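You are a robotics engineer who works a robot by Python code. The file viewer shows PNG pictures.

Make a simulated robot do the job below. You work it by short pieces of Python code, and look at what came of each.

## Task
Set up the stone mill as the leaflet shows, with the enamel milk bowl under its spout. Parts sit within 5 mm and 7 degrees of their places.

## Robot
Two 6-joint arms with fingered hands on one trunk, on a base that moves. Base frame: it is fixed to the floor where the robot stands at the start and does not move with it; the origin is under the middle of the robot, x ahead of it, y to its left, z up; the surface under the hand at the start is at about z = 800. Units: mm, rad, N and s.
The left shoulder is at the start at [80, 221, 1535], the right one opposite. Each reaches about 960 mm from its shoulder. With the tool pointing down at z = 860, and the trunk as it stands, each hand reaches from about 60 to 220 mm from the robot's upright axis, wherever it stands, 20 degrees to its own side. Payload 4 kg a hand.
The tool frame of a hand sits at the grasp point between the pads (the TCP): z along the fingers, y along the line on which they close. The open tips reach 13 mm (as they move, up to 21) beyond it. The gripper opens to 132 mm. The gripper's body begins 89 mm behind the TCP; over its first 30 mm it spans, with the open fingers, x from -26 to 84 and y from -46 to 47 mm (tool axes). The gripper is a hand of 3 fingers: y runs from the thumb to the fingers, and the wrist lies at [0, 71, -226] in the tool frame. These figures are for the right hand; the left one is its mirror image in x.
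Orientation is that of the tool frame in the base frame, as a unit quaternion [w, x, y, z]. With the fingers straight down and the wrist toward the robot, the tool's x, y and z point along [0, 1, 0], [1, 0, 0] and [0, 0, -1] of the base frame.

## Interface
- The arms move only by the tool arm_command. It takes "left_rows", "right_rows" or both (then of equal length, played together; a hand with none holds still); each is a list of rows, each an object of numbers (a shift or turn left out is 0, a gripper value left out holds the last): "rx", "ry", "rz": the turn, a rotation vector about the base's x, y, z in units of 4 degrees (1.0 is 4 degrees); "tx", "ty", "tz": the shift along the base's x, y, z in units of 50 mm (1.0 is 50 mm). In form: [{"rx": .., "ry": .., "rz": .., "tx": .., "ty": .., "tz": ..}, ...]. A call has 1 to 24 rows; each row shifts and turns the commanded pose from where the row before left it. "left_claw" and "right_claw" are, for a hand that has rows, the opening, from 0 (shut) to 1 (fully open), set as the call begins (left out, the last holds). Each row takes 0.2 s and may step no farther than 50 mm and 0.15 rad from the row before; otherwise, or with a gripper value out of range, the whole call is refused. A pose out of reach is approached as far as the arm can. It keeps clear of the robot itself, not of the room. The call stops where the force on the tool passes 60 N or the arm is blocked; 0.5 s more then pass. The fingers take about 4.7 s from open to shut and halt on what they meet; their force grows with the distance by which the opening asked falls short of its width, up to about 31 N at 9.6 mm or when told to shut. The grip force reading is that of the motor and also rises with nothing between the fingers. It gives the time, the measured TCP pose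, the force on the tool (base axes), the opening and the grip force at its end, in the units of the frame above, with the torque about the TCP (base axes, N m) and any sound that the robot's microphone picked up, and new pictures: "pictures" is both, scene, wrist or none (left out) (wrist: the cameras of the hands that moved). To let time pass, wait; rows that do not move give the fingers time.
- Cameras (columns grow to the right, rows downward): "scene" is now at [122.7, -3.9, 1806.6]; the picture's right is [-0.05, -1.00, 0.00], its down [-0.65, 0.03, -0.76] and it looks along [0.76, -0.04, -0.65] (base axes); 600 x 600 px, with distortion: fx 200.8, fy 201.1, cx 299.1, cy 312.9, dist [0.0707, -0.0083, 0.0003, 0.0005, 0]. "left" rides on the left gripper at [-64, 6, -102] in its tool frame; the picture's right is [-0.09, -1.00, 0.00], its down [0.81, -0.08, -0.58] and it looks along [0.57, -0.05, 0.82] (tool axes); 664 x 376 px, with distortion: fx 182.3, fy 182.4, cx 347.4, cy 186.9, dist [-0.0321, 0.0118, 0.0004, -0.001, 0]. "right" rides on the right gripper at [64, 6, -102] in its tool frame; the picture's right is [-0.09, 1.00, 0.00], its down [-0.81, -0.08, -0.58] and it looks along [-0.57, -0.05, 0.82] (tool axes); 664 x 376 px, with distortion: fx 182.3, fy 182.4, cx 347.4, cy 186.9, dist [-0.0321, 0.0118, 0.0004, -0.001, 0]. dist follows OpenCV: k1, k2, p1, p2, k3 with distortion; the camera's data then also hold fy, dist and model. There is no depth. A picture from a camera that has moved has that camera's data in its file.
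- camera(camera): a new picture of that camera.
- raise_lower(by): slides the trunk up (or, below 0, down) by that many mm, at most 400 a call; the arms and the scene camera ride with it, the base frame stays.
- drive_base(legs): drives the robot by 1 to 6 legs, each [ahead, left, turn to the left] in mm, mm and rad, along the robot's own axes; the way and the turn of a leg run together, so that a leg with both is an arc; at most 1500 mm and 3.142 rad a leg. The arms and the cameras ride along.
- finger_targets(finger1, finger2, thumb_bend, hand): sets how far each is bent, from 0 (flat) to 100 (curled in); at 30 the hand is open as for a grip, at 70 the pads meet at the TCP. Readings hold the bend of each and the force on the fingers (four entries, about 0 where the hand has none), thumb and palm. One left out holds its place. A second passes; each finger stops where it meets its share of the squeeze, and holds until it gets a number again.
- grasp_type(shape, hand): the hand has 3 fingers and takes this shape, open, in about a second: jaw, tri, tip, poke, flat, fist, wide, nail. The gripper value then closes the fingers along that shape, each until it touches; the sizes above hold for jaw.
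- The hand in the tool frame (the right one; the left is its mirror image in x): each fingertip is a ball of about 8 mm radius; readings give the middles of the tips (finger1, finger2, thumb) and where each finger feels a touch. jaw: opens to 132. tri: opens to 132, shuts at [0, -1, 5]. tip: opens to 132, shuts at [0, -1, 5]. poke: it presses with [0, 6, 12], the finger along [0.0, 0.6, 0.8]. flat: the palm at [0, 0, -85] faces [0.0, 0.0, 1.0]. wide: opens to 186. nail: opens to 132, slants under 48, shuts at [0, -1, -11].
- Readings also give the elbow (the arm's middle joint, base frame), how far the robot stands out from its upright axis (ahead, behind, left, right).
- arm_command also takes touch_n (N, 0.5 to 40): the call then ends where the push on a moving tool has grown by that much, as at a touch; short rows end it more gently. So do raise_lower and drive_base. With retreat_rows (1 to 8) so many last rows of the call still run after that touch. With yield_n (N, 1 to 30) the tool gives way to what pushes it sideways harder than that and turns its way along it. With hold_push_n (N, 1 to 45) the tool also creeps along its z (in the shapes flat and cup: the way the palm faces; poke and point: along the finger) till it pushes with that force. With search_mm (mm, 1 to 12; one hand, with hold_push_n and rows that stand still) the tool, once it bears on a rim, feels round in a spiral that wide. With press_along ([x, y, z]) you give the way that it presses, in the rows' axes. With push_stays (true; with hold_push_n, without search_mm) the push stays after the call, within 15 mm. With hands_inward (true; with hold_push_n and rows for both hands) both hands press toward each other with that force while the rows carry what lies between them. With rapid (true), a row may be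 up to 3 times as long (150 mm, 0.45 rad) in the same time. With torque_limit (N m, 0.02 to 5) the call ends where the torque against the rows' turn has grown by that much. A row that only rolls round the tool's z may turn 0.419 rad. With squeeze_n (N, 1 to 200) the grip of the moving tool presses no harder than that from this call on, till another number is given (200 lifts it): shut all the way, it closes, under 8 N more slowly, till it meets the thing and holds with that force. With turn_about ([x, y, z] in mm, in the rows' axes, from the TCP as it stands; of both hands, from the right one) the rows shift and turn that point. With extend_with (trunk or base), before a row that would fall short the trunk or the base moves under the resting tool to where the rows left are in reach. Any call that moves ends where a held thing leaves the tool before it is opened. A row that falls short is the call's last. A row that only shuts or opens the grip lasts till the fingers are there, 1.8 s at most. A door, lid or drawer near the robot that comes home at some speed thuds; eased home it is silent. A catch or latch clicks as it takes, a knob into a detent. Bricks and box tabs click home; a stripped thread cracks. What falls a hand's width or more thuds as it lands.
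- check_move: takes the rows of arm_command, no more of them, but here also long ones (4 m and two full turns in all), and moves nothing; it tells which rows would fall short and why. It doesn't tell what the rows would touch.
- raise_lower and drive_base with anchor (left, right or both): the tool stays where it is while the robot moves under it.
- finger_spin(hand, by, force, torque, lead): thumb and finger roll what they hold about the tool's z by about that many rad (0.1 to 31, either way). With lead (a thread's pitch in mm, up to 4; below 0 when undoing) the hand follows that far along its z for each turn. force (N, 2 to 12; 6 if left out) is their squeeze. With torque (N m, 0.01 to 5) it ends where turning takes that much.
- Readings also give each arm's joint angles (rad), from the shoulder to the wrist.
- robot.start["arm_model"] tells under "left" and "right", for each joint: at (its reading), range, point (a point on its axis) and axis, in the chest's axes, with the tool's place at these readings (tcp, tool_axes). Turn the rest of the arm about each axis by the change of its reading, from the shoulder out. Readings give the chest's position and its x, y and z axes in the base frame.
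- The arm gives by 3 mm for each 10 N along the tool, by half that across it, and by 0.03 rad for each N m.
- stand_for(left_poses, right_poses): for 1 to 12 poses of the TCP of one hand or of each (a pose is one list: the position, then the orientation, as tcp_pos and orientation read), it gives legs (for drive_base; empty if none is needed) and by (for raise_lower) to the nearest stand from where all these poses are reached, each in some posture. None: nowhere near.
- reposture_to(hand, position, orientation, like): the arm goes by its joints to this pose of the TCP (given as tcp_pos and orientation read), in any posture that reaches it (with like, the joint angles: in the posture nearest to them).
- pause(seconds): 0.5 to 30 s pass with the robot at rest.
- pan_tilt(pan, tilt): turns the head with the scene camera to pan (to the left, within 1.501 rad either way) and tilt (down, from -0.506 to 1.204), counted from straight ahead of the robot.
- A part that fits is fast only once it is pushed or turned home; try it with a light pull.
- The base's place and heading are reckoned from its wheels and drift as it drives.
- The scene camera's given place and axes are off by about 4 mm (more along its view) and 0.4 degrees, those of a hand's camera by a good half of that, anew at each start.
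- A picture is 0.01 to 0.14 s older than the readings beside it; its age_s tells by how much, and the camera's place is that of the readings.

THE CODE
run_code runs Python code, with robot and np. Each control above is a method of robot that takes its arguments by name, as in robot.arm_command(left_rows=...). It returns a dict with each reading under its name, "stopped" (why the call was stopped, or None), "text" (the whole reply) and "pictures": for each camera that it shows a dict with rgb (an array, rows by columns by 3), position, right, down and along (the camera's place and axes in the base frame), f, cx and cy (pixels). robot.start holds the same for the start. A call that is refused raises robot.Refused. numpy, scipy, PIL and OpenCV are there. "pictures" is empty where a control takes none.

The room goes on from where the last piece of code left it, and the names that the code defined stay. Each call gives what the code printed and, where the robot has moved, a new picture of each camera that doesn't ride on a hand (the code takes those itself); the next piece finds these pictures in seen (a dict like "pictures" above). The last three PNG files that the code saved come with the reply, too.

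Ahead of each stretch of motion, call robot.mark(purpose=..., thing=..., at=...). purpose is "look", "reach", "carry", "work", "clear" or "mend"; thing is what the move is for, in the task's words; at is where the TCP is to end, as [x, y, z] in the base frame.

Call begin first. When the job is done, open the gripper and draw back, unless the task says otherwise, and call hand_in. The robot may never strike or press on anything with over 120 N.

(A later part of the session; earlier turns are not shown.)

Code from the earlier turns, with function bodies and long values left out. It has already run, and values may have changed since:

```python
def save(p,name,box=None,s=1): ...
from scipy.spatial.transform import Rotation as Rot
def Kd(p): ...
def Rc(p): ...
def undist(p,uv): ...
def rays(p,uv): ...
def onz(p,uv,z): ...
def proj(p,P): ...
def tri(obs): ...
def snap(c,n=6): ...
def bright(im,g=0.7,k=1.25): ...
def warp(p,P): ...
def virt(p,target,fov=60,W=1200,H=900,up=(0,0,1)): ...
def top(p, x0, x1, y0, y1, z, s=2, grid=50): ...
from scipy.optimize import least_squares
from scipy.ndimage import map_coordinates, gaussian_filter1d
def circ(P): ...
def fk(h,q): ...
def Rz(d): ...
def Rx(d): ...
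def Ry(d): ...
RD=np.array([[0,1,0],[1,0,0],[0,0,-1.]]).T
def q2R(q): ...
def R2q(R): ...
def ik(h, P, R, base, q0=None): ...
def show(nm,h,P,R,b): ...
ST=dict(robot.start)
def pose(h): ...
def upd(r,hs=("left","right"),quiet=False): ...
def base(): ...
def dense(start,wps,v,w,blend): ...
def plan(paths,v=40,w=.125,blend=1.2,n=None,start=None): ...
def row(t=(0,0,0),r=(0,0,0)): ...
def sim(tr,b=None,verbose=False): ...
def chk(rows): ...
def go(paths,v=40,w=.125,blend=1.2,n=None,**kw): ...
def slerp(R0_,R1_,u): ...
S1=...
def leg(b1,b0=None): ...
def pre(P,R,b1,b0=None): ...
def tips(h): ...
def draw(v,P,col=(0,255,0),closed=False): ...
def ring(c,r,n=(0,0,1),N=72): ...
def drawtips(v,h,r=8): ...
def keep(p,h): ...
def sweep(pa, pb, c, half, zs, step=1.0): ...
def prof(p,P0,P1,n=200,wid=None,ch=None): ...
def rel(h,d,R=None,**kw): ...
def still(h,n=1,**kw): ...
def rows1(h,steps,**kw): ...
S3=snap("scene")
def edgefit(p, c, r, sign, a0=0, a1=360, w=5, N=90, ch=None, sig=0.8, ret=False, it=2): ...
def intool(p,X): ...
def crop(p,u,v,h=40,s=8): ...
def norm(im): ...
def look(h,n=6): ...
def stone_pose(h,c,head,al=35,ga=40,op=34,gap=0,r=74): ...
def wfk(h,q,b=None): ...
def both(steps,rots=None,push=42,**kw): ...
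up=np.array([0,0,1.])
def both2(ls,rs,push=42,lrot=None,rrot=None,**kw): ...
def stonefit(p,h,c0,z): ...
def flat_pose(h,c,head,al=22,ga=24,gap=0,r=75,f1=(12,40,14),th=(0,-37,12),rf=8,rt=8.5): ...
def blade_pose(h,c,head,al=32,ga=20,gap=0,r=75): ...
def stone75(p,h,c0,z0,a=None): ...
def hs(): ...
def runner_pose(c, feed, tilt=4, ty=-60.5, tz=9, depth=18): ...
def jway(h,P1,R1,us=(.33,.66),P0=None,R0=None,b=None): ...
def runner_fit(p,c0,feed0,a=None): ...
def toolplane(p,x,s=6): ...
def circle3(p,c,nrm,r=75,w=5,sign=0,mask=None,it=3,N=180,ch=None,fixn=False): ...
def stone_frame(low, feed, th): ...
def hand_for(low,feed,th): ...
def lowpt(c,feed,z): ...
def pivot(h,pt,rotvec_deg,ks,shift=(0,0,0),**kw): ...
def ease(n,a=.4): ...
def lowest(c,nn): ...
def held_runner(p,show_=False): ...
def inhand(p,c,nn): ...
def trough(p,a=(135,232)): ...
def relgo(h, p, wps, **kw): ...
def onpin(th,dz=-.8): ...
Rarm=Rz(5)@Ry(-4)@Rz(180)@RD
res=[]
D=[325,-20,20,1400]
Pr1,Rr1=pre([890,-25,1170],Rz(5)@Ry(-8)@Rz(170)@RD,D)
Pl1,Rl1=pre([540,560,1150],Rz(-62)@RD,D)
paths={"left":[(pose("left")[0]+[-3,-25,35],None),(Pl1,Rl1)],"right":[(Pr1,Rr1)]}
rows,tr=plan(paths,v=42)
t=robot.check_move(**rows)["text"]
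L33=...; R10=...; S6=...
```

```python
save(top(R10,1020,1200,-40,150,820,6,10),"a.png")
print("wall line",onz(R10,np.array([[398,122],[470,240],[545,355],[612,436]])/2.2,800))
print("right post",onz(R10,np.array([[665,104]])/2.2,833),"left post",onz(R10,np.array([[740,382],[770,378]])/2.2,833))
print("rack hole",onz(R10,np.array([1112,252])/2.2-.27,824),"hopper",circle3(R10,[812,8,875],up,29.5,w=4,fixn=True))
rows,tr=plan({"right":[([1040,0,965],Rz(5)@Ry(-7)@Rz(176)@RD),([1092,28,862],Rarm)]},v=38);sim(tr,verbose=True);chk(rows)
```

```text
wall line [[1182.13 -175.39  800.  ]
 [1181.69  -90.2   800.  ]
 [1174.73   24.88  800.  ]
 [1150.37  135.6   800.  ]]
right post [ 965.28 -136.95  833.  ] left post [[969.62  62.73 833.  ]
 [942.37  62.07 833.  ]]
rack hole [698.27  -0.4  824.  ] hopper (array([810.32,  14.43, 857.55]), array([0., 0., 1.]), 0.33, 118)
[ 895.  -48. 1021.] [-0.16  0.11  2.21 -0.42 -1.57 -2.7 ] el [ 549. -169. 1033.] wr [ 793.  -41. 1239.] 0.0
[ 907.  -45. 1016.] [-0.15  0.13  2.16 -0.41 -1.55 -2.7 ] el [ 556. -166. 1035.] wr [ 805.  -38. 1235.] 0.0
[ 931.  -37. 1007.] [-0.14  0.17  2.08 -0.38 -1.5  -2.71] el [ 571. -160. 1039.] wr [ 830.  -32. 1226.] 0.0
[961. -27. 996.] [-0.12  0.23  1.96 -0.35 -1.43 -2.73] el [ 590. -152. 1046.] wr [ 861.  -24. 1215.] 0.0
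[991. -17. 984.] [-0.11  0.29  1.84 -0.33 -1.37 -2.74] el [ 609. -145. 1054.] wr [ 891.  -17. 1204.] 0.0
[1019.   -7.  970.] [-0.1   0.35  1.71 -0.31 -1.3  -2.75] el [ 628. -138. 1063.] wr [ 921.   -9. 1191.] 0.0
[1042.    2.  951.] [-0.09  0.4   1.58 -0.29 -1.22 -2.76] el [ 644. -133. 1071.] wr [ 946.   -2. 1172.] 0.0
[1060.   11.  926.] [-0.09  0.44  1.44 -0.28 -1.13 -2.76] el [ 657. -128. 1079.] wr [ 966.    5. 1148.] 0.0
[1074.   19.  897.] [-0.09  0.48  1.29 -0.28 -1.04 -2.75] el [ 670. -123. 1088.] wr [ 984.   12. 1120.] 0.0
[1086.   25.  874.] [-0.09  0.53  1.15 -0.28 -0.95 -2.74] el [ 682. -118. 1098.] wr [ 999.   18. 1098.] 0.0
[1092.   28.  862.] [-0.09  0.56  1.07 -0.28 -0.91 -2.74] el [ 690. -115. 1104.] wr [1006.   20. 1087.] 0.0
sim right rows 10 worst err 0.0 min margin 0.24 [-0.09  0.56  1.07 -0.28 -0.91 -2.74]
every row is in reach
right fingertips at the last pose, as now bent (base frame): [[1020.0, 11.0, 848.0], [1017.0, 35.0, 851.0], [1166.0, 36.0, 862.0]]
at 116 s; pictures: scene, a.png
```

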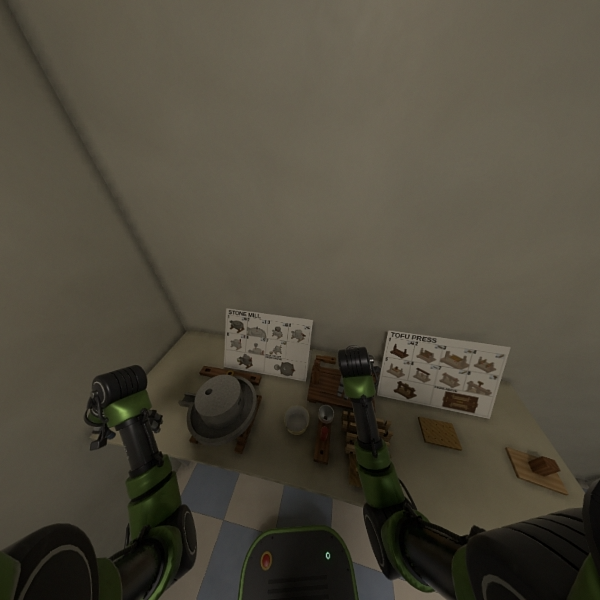

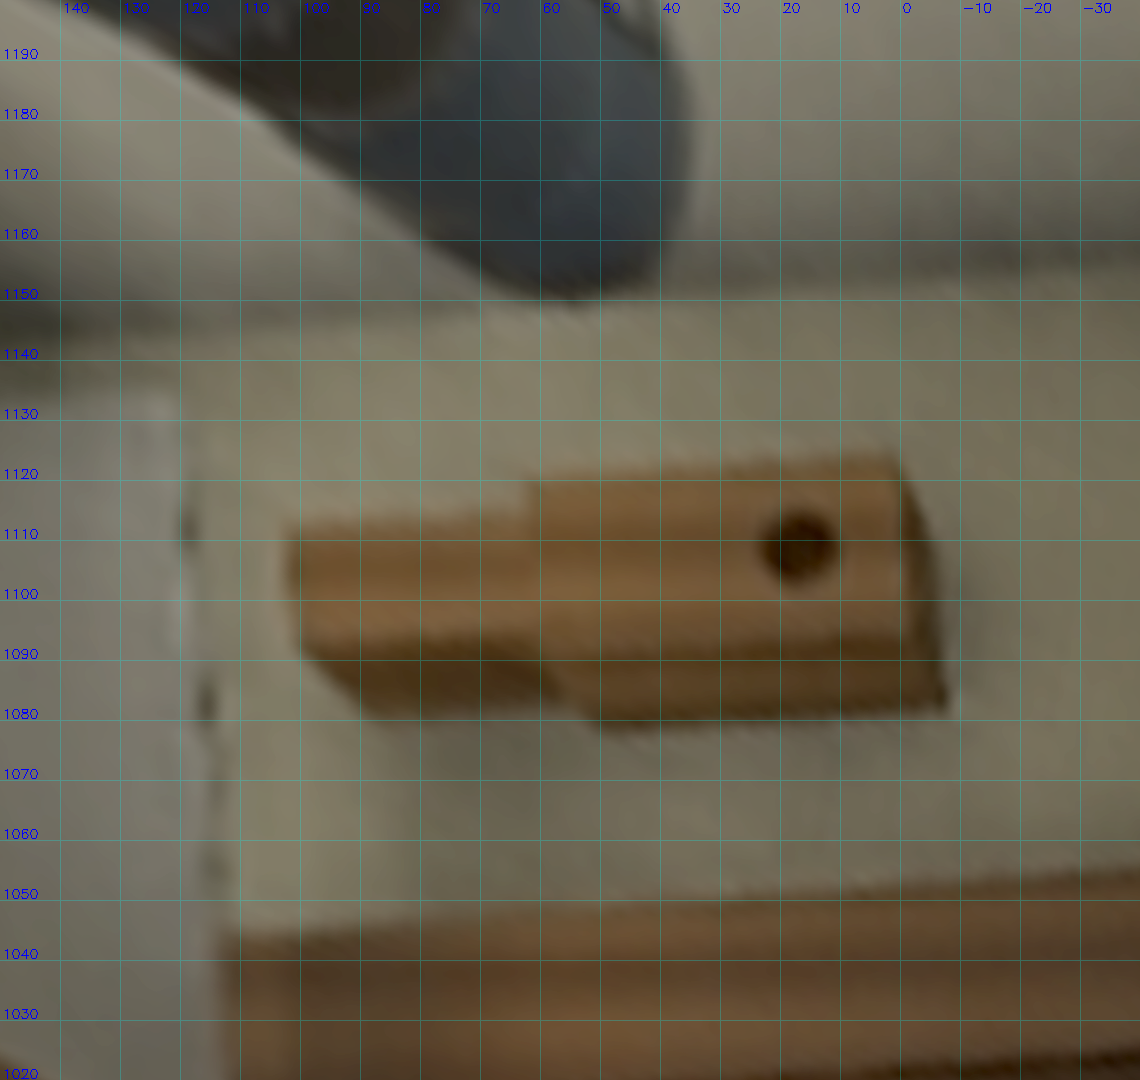

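```python
robot.mark(purpose="reach",thing="crank arm of the stone mill",at=[1105,23,818])
go({"right":[([1040,-3,965],Rz(5)@Ry(-7)@Rz(176)@RD),([1095,22,858],Rarm)]},n=15,right_claw=41/132)
R11=look("right");print(ST["right_fingertips"],R11["tcp"][0])
save(top(R11,1030,1190,-30,130,822,7,10),"a.png");save(bright(R11["rgb"]),"b.png",None,2.2)
```

```text
t 119.6 stopped: None {"right joints allow a turn about the tool's z of": [1.222, -0.175]}
  right [1094.6   23.7  856.1] [-0.024, 0.738, -0.674, 0.022] F [1.2 0.3 0.2] T [-0.02  0.02 -0.03] w 40.6 gf 0.0 ff [0.0, 0.0, 0.0, 0.0, 0.0, 0.0] q [-0.07  0.56  1.04 -0.27 -0.88 -2.75]
[[12.1, 27.9, 4.3], [-12.2, 27.9, 4.9], [-0.8, -29.0, 4.9]] [1093.99   23.5   856.31]
at 120 s; pictures: scene, a.png, b.png
```

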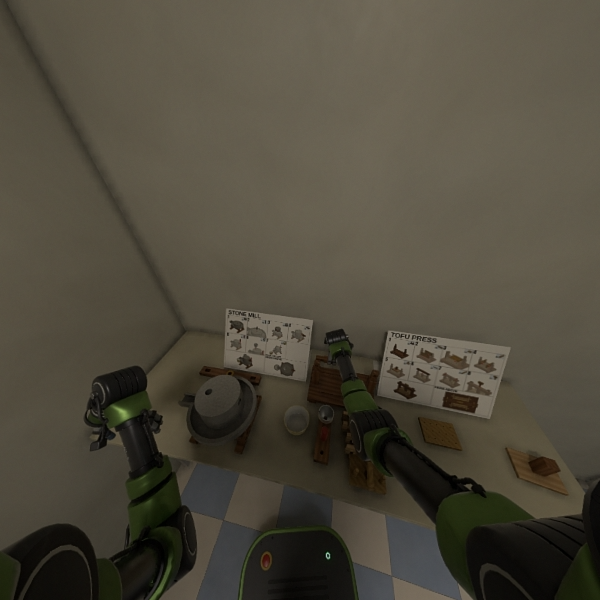

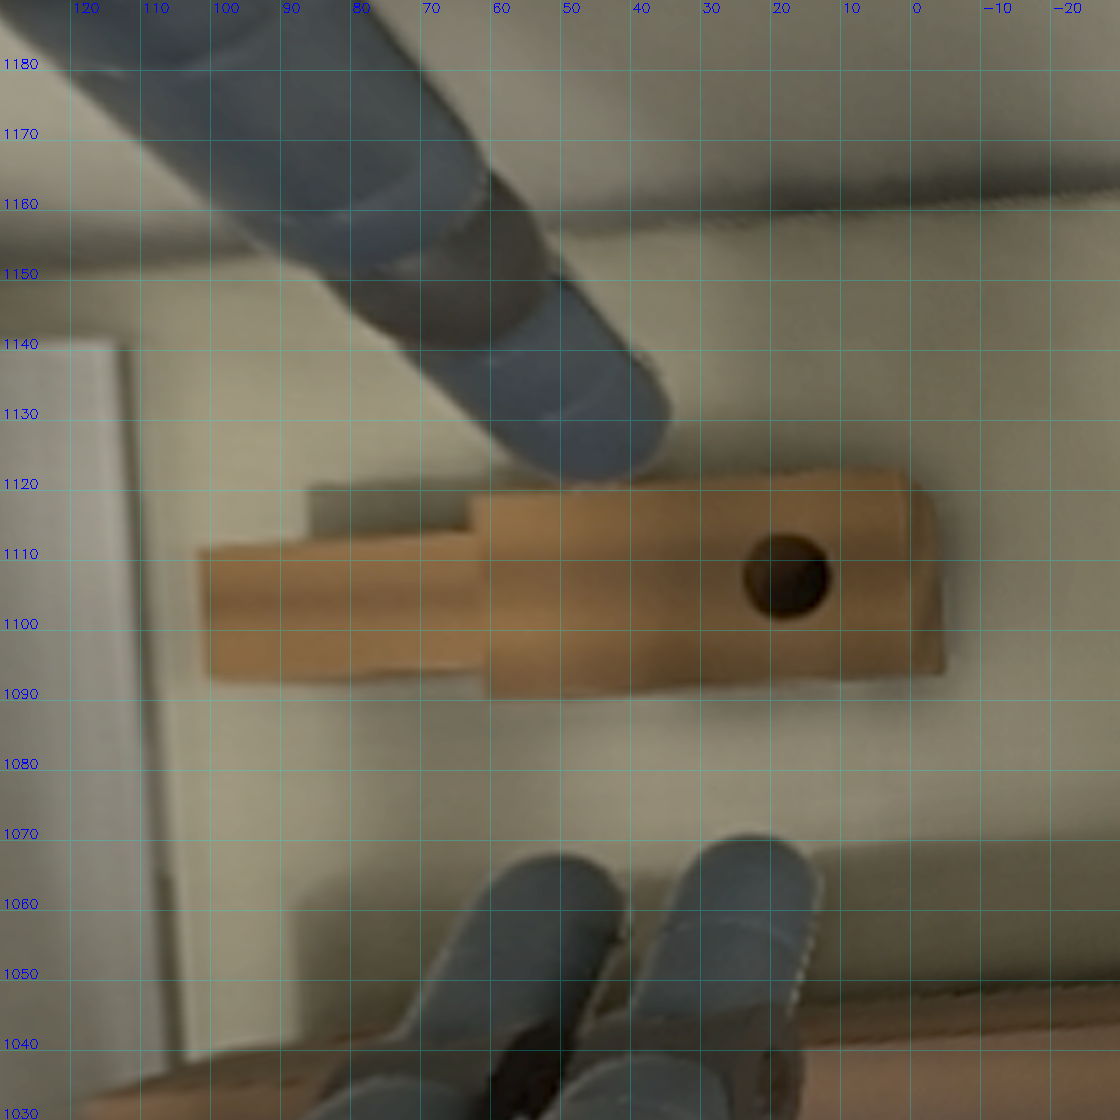

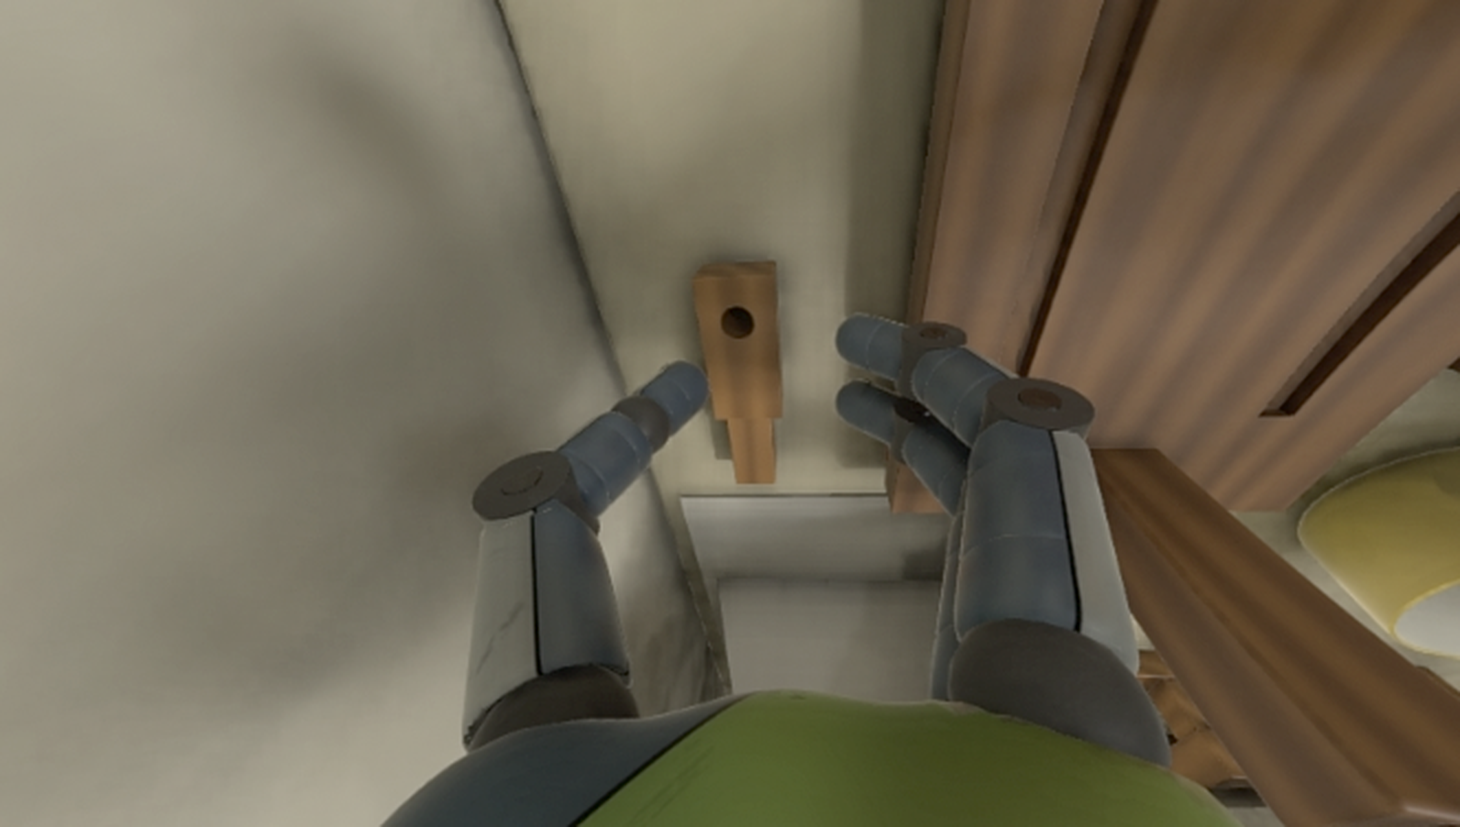

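```python
Rarm=Rz(3.7)@Ry(-3)@Rz(180)@RD
r=relgo("right",R11,[([1105.5,24,840],Rarm),([1106.3,24,818.7],Rarm)],n=8,blend=.25,touch_n=4)
if r["stopped"] is None and "right_touch" not in r:
    r=still("right",1,right_claw=0,squeeze_n=200);print(ST["right_fingertips"])
R12=look("right");print(R12["tcp"][0])
save(top(R12,1030,1190,-30,130,820.5,7,10),"a.png")
```

```text
t 122.0 stopped: None {"right joints allow a turn about the tool's z of": [0.698, -0.175]}
  right [1108.2   23.2  818.4] [-0.019, 0.73, -0.683, 0.02] F [ 0.2 -0.2  0. ] T [0.02 0.   0.01] w 40.6 gf 0.1 ff [0.1, 0.0, 0.1, 0.0, 0.0, 0.1] q [-0.07  0.65  0.78 -0.33 -0.73 -2.66]
t 124.2 stopped: None {'left_mean force': [-0.1, 0.13, -0.11], 'right_mean force': [-0.07, 0.16, 0.06], 'right_touch': [[11.6, 16.6, 5.1], [-11.1, 15.6, 4.7], [-0.4, -13.8, 3.3]], "right joints allow a turn about the tool's z of": [0.698, -0.175]}
  right [1108.    23.4  818.6] [-0.019, 0.73, -0.683, 0.02] F [ 1.  -0.1 -0.4] T [-0.06 -0.02 -0.01] w 26.7 gf 31.4 ff [16.1, 15.8, 0.1, 0.0, 31.9, 0.0] q [-0.07  0.65  0.78 -0.33 -0.73 -2.66]
[[11.8, 20.9, 4.8], [-12.0, 21.2, 4.4], [-0.2, -19.6, 2.1]]
[1107.92   23.51  818.29]
at 124 s; pictures: scene, a.png
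```

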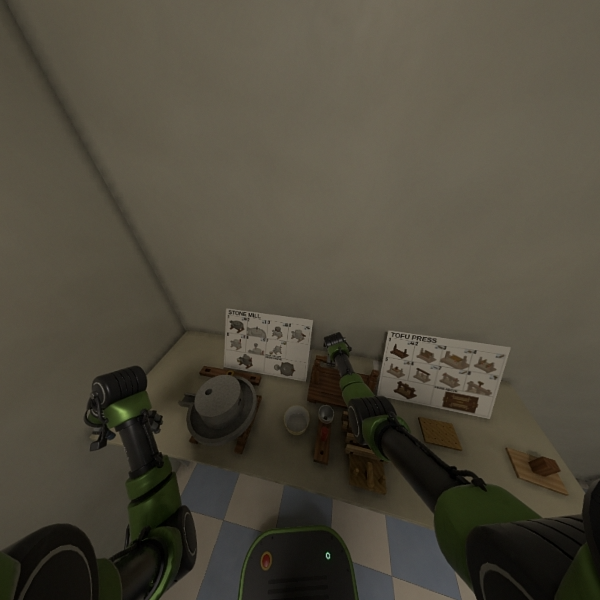

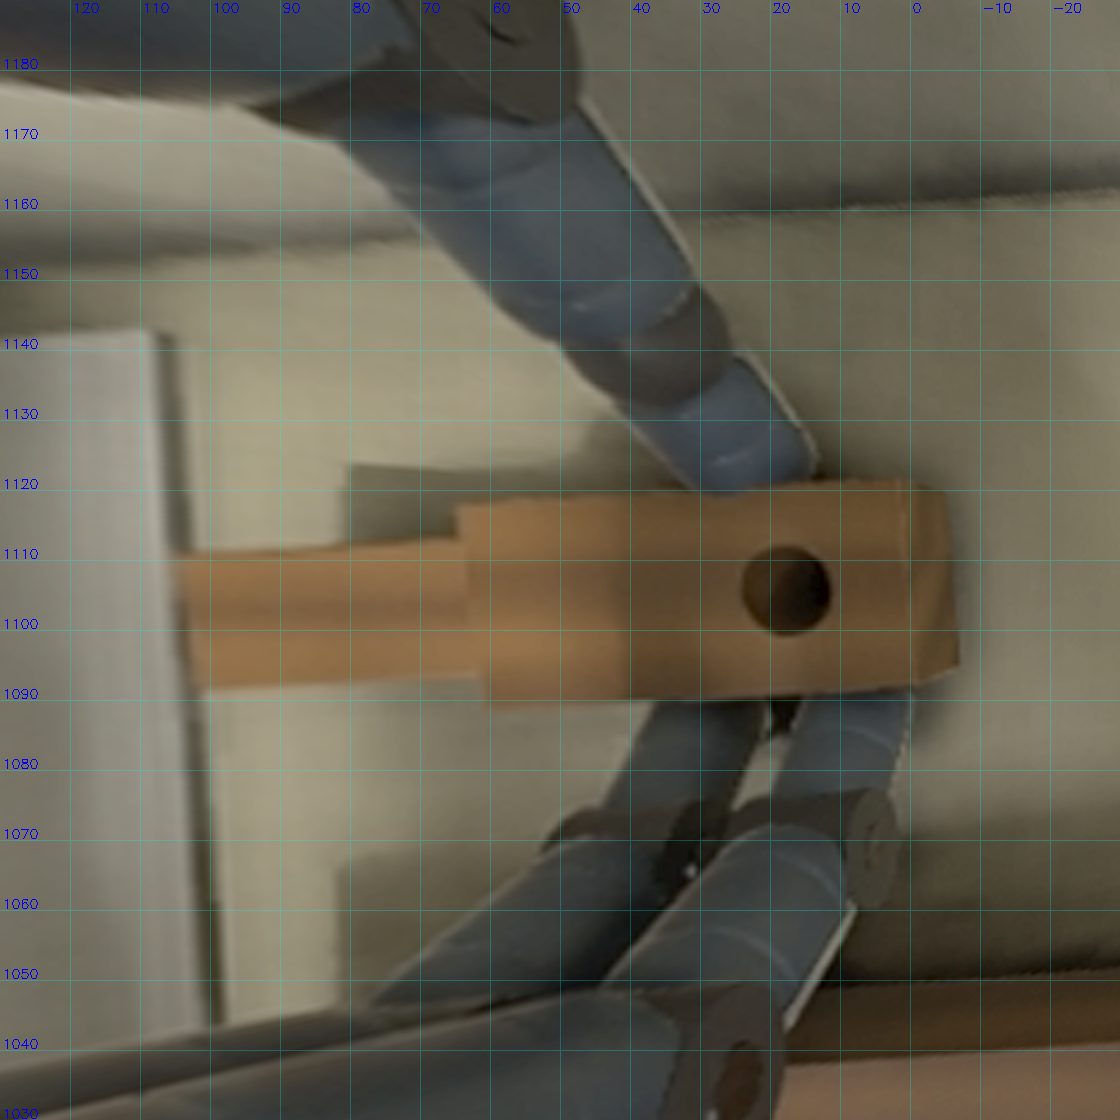

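```python
cRl=circle3(L33,[714,388,994],up,75,w=8,fixn=True,mask=lambda E,u:u[:,0]<148);print("runner, left cam",cRl,edgefit(L33,onz(L33,np.array([293,514])/2.2,994),11.5,1,w=4))
print("scene",edgefit(S6,[712,388,994],75,0,w=10,sig=2),edgefit(S6,[710,424,994],11.5,1,w=6,sig=1.5))
AO=np.array([1103.6,61.8,821.5]);AMx=Rz(93.0)
P,R=R12["tcp"];Pa=AMx.T@(P-AO);Ra=AMx.T@R;print(Pa)
def arm_pose(cR,feed,out,dz=0):
    M=Rz(feed);o=np.array(cR,float)+M@[-75-out,0,-17.2+dz];return o+M@Pa,M@Ra
Pp,Rp=arm_pose([714,388,994],93.8,40+28);print(Pp)
rows,tr=plan({"right":[([1103,20,850],None),([1070,-15,945],None),([985,-35,1005],None),([880,-20,1008],None),([760,130,990],Rp),(Pp,Rp)]},v=40);sim(tr,verbose=True);chk(rows)
```

```text
runner, left cam (array([721.96, 384.41, 994.96]), array([0., 0., 1.]), 0.32, 61) (array([721.62, 419.65,  11.49]), 0.15, 90)
scene (array([719.68, 385.79,  74.83]), 0.35, 88) (array([717.  , 421.9 ,  11.08]), 0.2, 86)
[-38.46  -2.31  -3.21]
[728.33 207.09 973.59]
[1108.   23.  819.] [-0.07  0.65  0.79 -0.33 -0.75 -2.66] el [ 715. -108. 1125.] wr [1025.   19. 1045.] 0.0
[1106.   22.  834.] [-0.07  0.62  0.88 -0.31 -0.81 -2.69] el [ 709. -111. 1119.] wr [1023.   17. 1060.] 0.0
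[1098.   14.  862.] [-0.06  0.57  1.06 -0.27 -0.92 -2.74] el [ 696. -118. 1106.] wr [1015.    9. 1088.] 0.0
[1087.    3.  897.] [-0.05  0.52  1.23 -0.24 -1.04 -2.8 ] el [ 684. -126. 1096.] wr [1004.   -2. 1123.] 0.0
[1072.   -9.  929.] [-0.04  0.48  1.39 -0.22 -1.16 -2.84] el [ 673. -132. 1087.] wr [ 989.  -14. 1155.] 0.0
[1050.  -19.  956.] [-0.04  0.44  1.55 -0.21 -1.26 -2.87] el [ 660. -138. 1078.] wr [ 967.  -23. 1183.] 0.0
[1021.  -26.  979.] [-0.04  0.39  1.7  -0.21 -1.37 -2.88] el [ 643. -143. 1068.] wr [ 938.  -31. 1206.] 0.0
[989. -30. 996.] [-0.06  0.33  1.84 -0.22 -1.45 -2.89] el [ 624. -147. 1059.] wr [ 906.  -35. 1222.] 0.0
[ 953.  -30. 1005.] [-0.09  0.27  1.97 -0.23 -1.52 -2.88] el [ 602. -151. 1049.] wr [ 870.  -35. 1231.] 0.0
[ 916.  -24. 1007.] [-0.14  0.2   2.07 -0.27 -1.56 -2.85] el [ 578. -156. 1041.] wr [ 833.  -29. 1233.] 0.0
[ 883.  -11. 1006.] [-0.21  0.14  2.14 -0.31 -1.59 -2.8 ] el [ 557. -159. 1035.] wr [ 800.  -15. 1233.] 0.0
[ 855.   12. 1004.] [-0.31  0.11  2.17 -0.37 -1.62 -2.74] el [ 544. -158. 1033.] wr [ 772.    7. 1231.] 0.0
[ 831.   41. 1001.] [-0.41  0.11  2.17 -0.43 -1.64 -2.66] el [ 537. -153. 1032.] wr [ 748.   36. 1227.] 0.0
[807.  71. 997.] [-0.51  0.11  2.15 -0.49 -1.66 -2.59] el [ 532. -146. 1033.] wr [ 724.   65. 1223.] 0.0
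[784. 101. 993.] [-0.61  0.12  2.13 -0.55 -1.68 -2.51] el [ 529. -137. 1034.] wr [ 701.   95. 1220.] 0.0
[763. 132. 989.] [-0.71  0.15  2.07 -0.59 -1.7  -2.44] el [ 527. -125. 1036.] wr [ 680.  126. 1215.] 0.0
[746. 165. 982.] [-0.78  0.19  2.   -0.63 -1.71 -2.37] el [ 528. -108. 1040.] wr [ 663.  159. 1209.] 0.0
[734. 193. 977.] [-0.84  0.23  1.92 -0.65 -1.71 -2.31] el [ 528.  -93. 1045.] wr [ 651.  187. 1203.] 0.0
[728. 207. 974.] [-0.86  0.25  1.88 -0.66 -1.71 -2.28] el [ 528.  -84. 1048.] wr [ 646.  201. 1200.] 0.0
sim right rows 18 worst err 0.0 min margin 0.12 [-0.86  0.25  1.88 -0.66 -1.71 -2.28]
every row is in reach
right fingertips at the last pose, as now bent (base frame): [[707.0, 194.0, 968.0], [706.0, 218.0, 968.0], [746.0, 209.0, 973.0]]
at 124 s; pictures: scene
```

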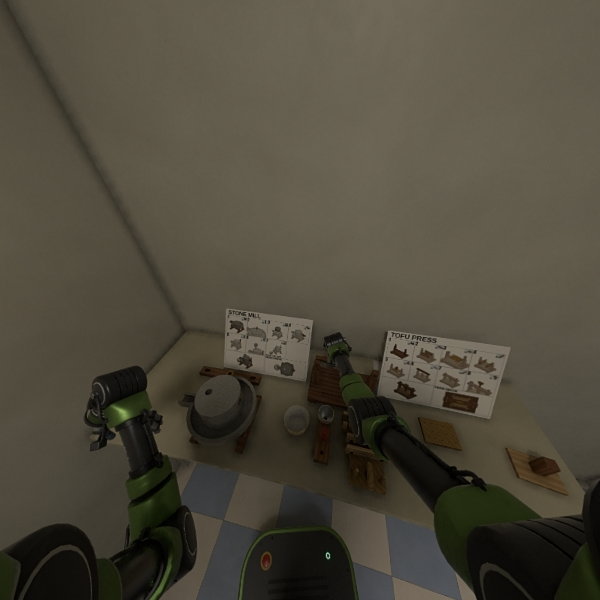

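```python
Pp,Rp=arm_pose([721,385,994],93.3,40+28)
robot.mark(purpose="carry",thing="crank arm of the stone mill",at=[730,272,974])
go({"right":[([1103,20,850],None),([1070,-15,945],None),([985,-35,1005],None),([880,-20,1008],None),([765,128,990],Rp),(Pp,Rp)]},v=40)
R13=look("right");print(R13["tcp"][0])
save(bright(R13["rgb"]),"a.png",None,2.2)
save(virt(R13,[726,290,975],50,1300,1100),"b.png")
save(np.hstack([crop(p,338,180,60,6) for p in (R12,R13)]),"c.png")
```

```text
t 128.4 stopped: None {'right_touch': [[11.8, 16.1, 5.9], [-11.6, 15.8, 5.1], [0.1, -14.5, 2.3]], "right joints allow a turn about the tool's z of": [0.524, -0.698]}
  right [731.7 204.6 976.2] [-0.02, 0.73, -0.683, 0.02] F [ 0.1  0.7 -0.8] T [-0.01  0.    0.03] w 26.4 gf 31.2 ff [14.9, 14.4, 0.0, 0.0, 29.3, 0.0] q [-0.85  0.25  1.89 -0.66 -1.7  -2.28]
[731.72 204.81 975.9 ]
at 128 s; pictures: scene, a.png, b.png, c.png
```

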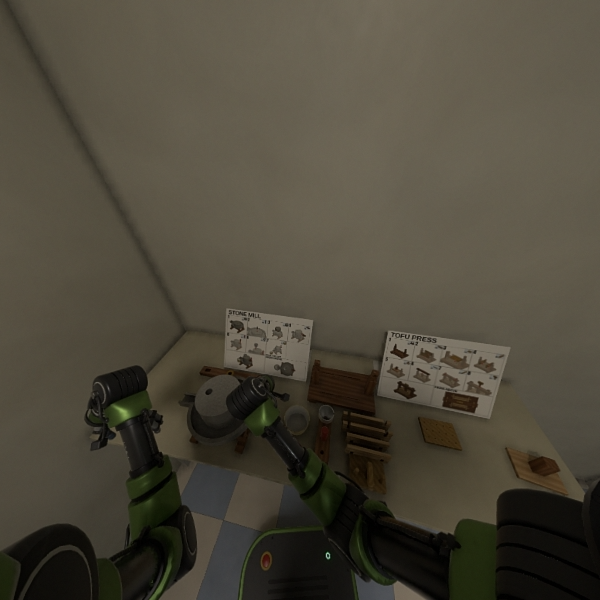

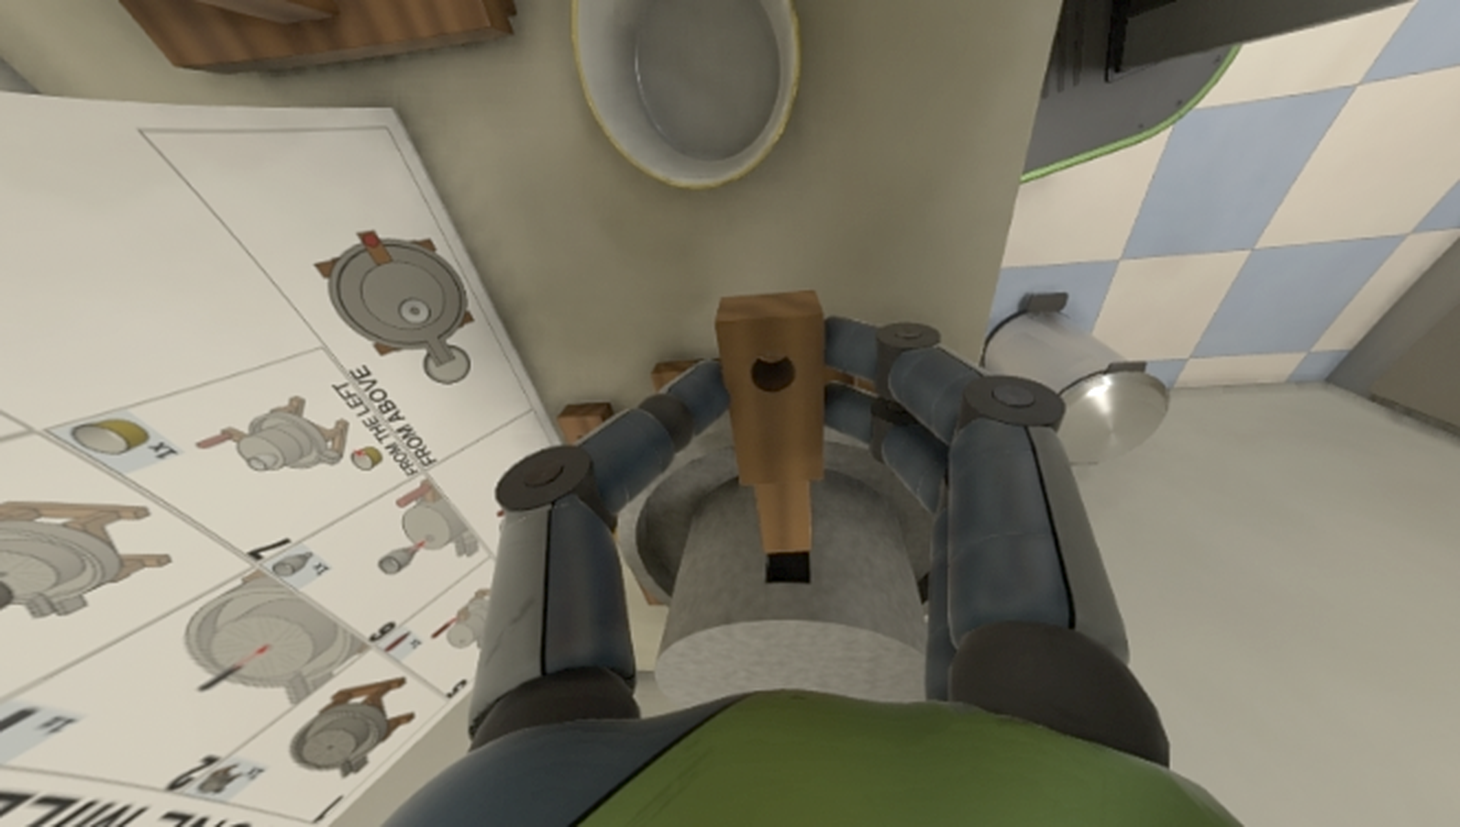

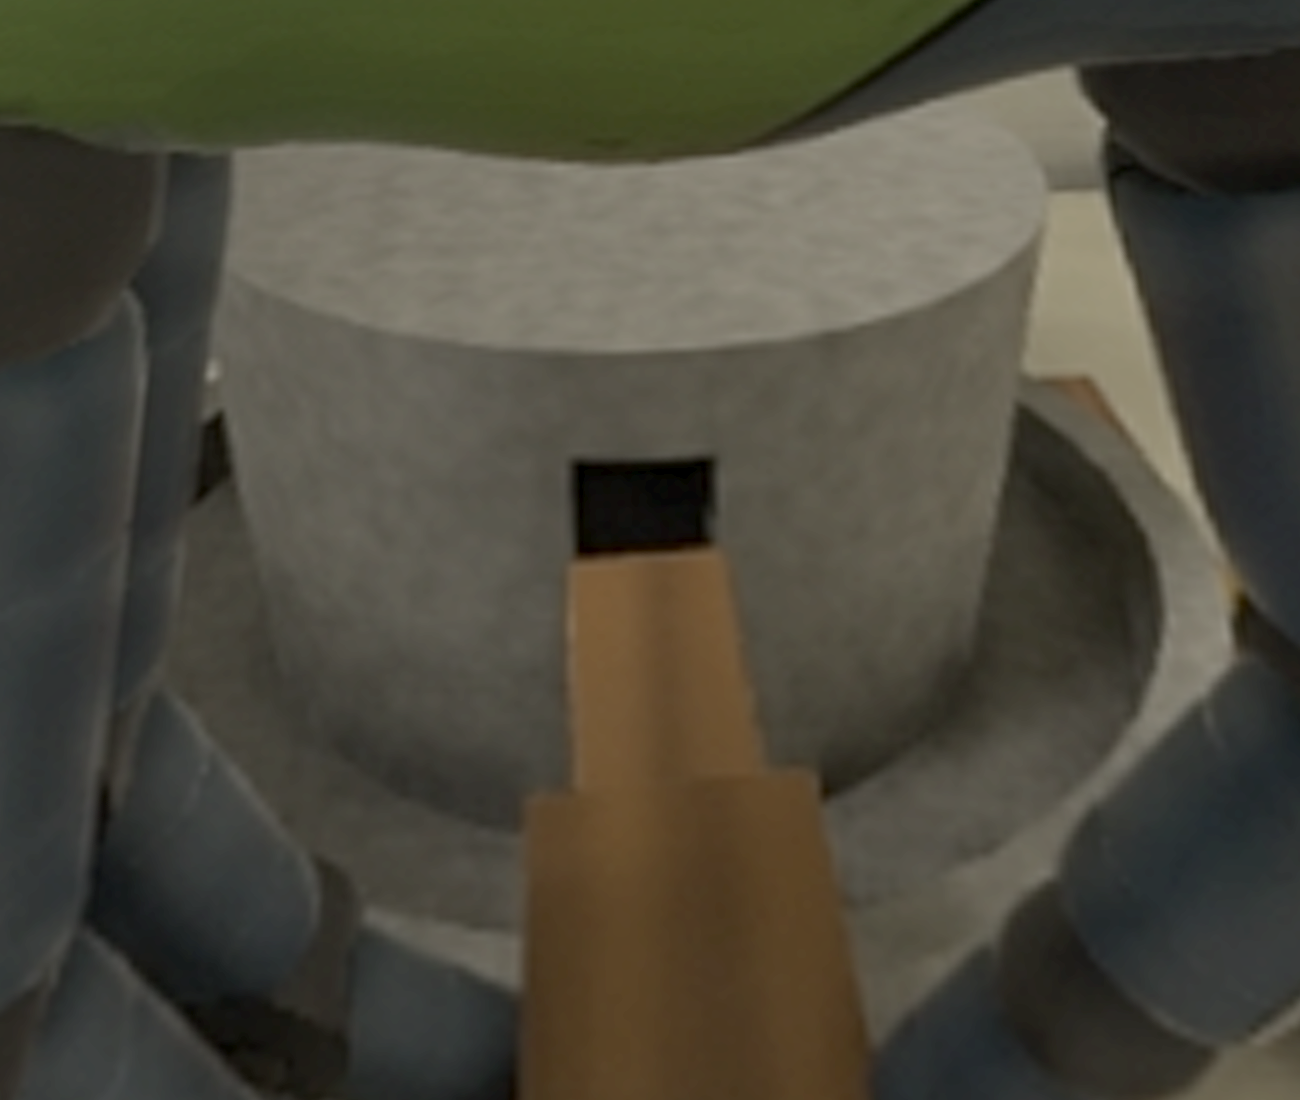

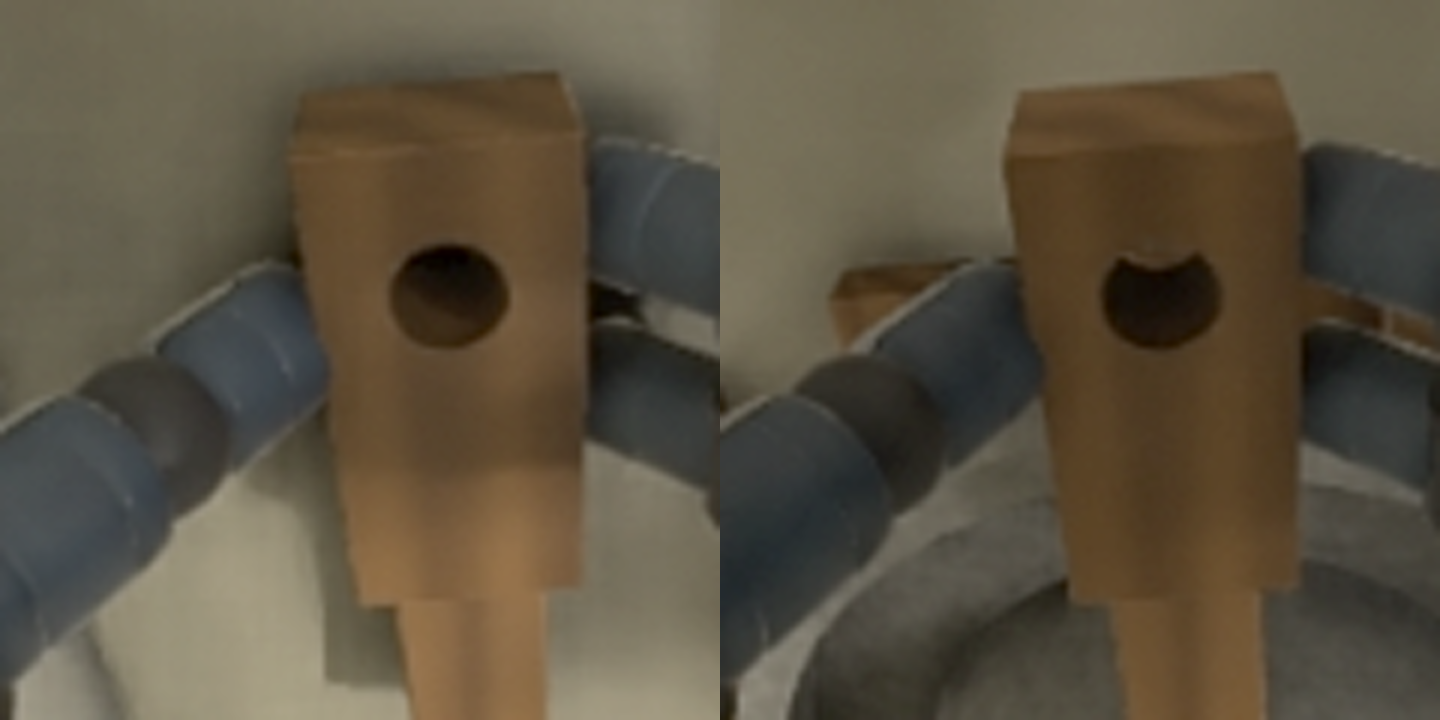

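```python
v=virt(R13,[726,290,975],50,1300,1100)
def inv(E):
    u=proj(v,E);return (u[:,0]>250)&(u[:,1]>170)
cR,_,s,n=circle3(R13,[721,385,994],up,75,w=8,mask=lambda E,u:inv(E),fixn=True,N=360,it=4);print("runner",cR,s,n)
print(circle3(R13,cR,up,75,w=3,mask=lambda E,u:inv(E),N=360))
def oncyl(p,uv,c,r=75):
    d=rays(p,uv);o=p["position"];out=[]
    for x in d:
        a=x[:2]@x[:2];b=2*x[:2]@(o[:2]-c[:2]);cc=(o[:2]-c[:2])@(o[:2]-c[:2])-r*r;out.append(o+x*(-b-np.sqrt(b*b-4*a*cc))/(2*a))
    return np.array(out)
so=oncyl(v,[[572,460],[716,457]],cR);print("socket",so,np.degrees(np.arctan2(*(cR-so.mean(0))[[1,0]])))
# crank arm: edge model fit
SEG=[((-58,15,0),(-3,15,0)),((-58,-15,0),(-3,-15,0)),((3,10,0),(24,10,0)),((3,-10,0),(24,-10,0)),((40,-7,0),(40,7,0)),((-62,-12,-20),(-62,12,-20)),((0,11.5,0),(0,13.5,0)),((0,-11.5,0),(0,-13.5,0))]
def armpts():
    X=[];Tn=[]
    for a,b in SEG:
        a=np.array(a,float);b=np.array(b,float);k=max(4,int(np.linalg.norm(b-a)/1.5))
        for t in np.linspace(0,1,k): X.append(a+(b-a)*t);Tn.append((b-a)/np.linalg.norm(b-a))
    for t in np.radians(np.arange(-110,111,10)): X.append([-44.7+6.2*np.cos(t),6.2*np.sin(t),0]);Tn.append([-np.sin(t),np.cos(t),0])
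    return np.array(X),np.array(Tn)
def armfit(p,o,M,free=6):
    X,Tn=armpts();img=p["rgb"].astype(float)
    for w in (3,2):
        u=proj(p,o+X@M.T);t=proj(p,o+(X+Tn*.5)@M.T)-u;t/=np.linalg.norm(t,axis=1,keepdims=True);nn_=np.c_[-t[:,1],t[:,0]]
        ss=np.arange(-w,w,.05);U=u[:,None]+nn_[:,None]*ss[None,:,None]
        G=[gaussian_filter1d(map_coordinates(img[...,j],[U[...,1],U[...,0]],order=3),8,axis=1,order=1,mode="nearest") for j in range(3)]
        g=np.sqrt(sum(x*x for x in G));E=U[np.arange(len(X)),g.argmax(1)]
        def res(x): return ((proj(p,o+x[:3]+X@(M@Rot.from_rotvec(x[3:]/100).as_matrix()).T)-E)*nn_).sum(1)
        f=least_squares(res,np.zeros(6),loss="cauchy",f_scale=.4);o=o+f.x[:3];M=M@Rot.from_rotvec(f.x[3:]/100).as_matrix()
    print("arm origin",o,"yaw,pitch,roll",Rot.from_matrix(M).as_euler("ZYX",degrees=True),"tip",o+M@[40,0,0],"res",np.median(np.abs(f.fun)).round(2));return o,M
o12,M12=armfit(R12,AO,AMx);armfit(R11,AO+[1,0,0],Rz(93.6))
P,R=R13["tcp"];M=R@Ra.T;o=P-M@Pa;print("rigid",o,Rot.from_matrix(M).as_euler("ZYX",degrees=True))
o13,M13=armfit(R13,o,M)
draw(v,ring(cR,75),closed=True);draw(v,ring(cR-[0,0,79.5],110),closed=True)
for a_,b_ in SEG: draw(v,o13+np.array([a_,b_])@M13.T,(0,255,255))
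save(v,"a.png")
```

```text
runner [720.81 384.35 994.16] 0.24 126
(array([720.52, 383.56, 994.37]), array([0., 0., 1.]), 0.23, 125)
socket [[714.98 309.58 976.9 ]
 [735.57 310.82 976.57]] 93.44806019938854
arm origin [1103.17   62.34  820.89] yaw,pitch,roll [93.06 -0.44 -6.51] tip [1101.04  102.28  821.2 ] res 0.29
arm origin [1104.35   62.89  820.7 ] yaw,pitch,roll [94.05  0.4  -0.43] tip [1101.53  102.79  820.42] res 0.2
rigid [727.44 243.1  979.21] [92.93 -0.17 -0.07]
arm origin [727.58 243.64 978.63] yaw,pitch,roll [93.17 -0.42 -4.52] tip [725.37 283.58 978.92] res 0.21
at 128 s; pictures: a.png
```

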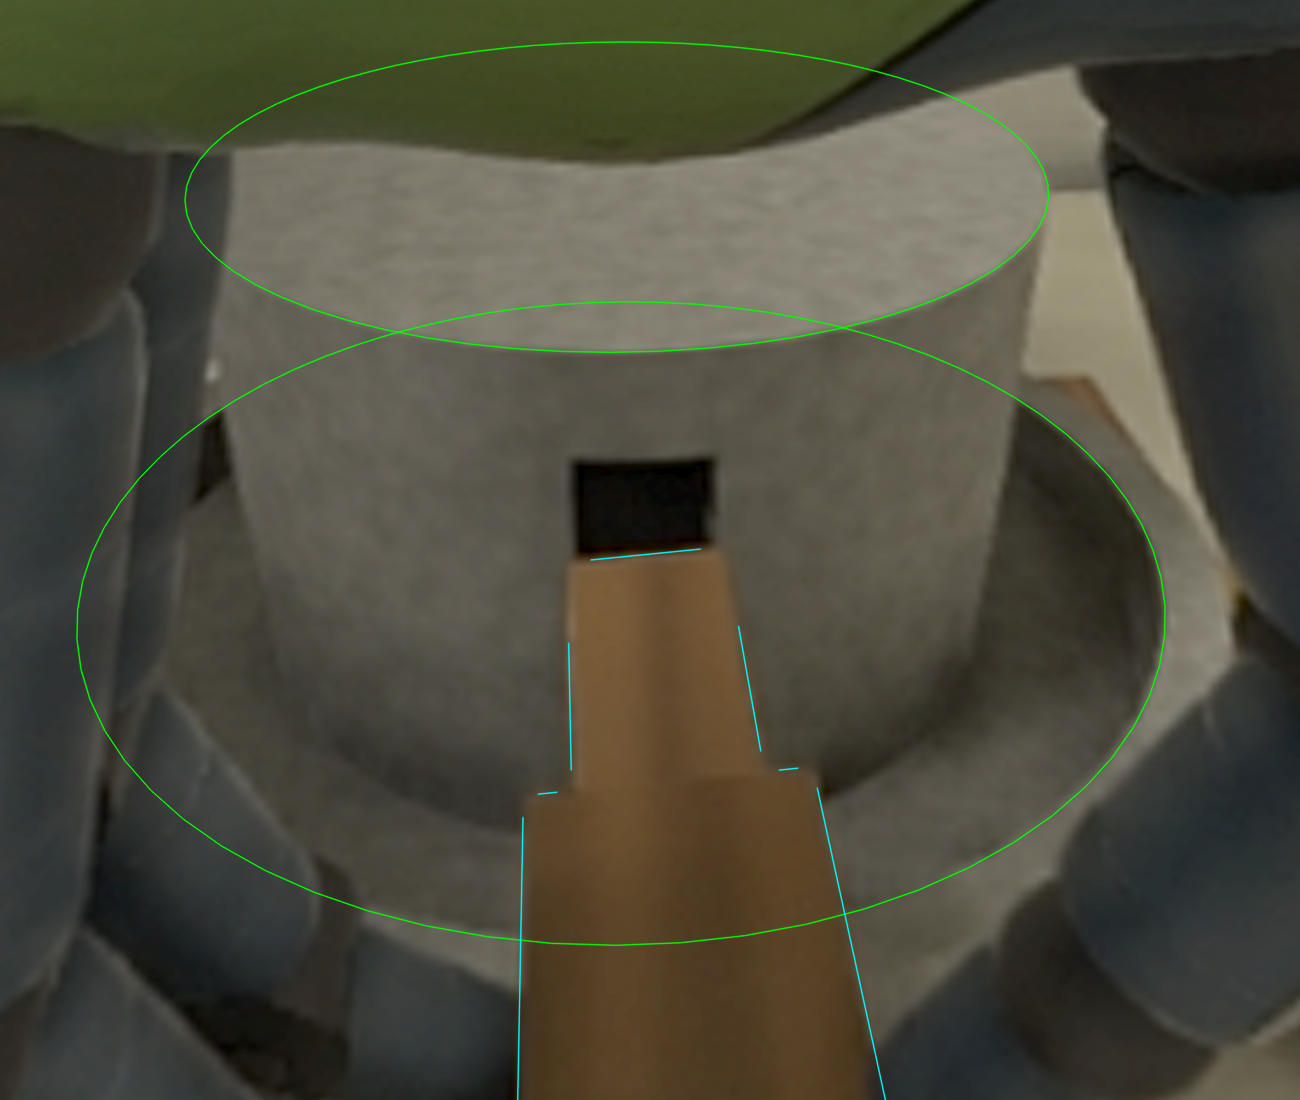

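```python
def onplane(p,uv,X,n):
    d=rays(p,uv);o=p["position"];return o+d*(((np.array(X)-o)@n)/(d@n))[:,None]
for uv,xx in (([[527,795],[818,767]],0),([[570,559],[722,548]],40)):
    e=onplane(v,uv,o13+M13@[xx,0,0],M13[:,0]);print(e,np.degrees(np.arctan2(e[1,2]-e[0,2],np.linalg.norm((e[1]-e[0])[:2]))))
M13c=Rot.from_euler("ZYX",[93.1,-.7,-5.0],degrees=True).as_matrix()
P,R=R13["tcp"];Pa=M13c.T@(P-o13);Ra=M13c.T@R
cRR=np.array([720.7,384.1,993.7])
relgo("right",R13,[arm_pose(cRR,93.45,45)],n=5)
R14=look("right");P,R=R14["tcp"];M=R@Ra.T;o14,M14=armfit(R14,P-M@Pa,M)
v=virt(R14,[726,305,978],56,1300,1100)
cR,_,s,n=circle3(R14,cRR,up,75,w=5,mask=lambda E,u:(E[:,1]<372)&(E[:,0]>665),fixn=True,N=360,it=4);print("runner",cR,s,n)
draw(v,ring(cR,75),closed=True);save(v,"a.png")
v2=virt(R14,[726,300,976],22,1100,1000);save(v2,"b.png")
```

```text
[[713.07 242.85 977.44]
 [743.13 244.49 979.67]] 4.235795679448825
[[715.86 283.06 978.56]
 [735.09 284.11 979.44]] 2.6299967984659633
t 130.0 stopped: None {'right_touch': [[12.4, 15.8, 4.8], [-11.4, 15.1, 4.7], [-0.2, -15.2, 3.2]], "right joints allow a turn about the tool's z of": [0.524, -0.698]}
  right [730.5 226.9 973. ] [0.015, 0.733, -0.68, -0.007] F [ 0.1  0.3 -0.2] T [-0.06 -0.01  0.  ] w 26.8 gf 31.6 ff [16.2, 14.1, 0.1, 0.1, 30.3, 0.0] q [-0.83  0.32  1.79 -0.59 -1.73 -2.28]
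arm origin [727.73 265.77 974.88] yaw,pitch,roll [93.83  1.01  2.96] tip [725.06 305.67 974.18] res 0.19
runner [720.65 378.98 997.37] 0.3 104
at 130 s; pictures: scene, a.png, b.png
```

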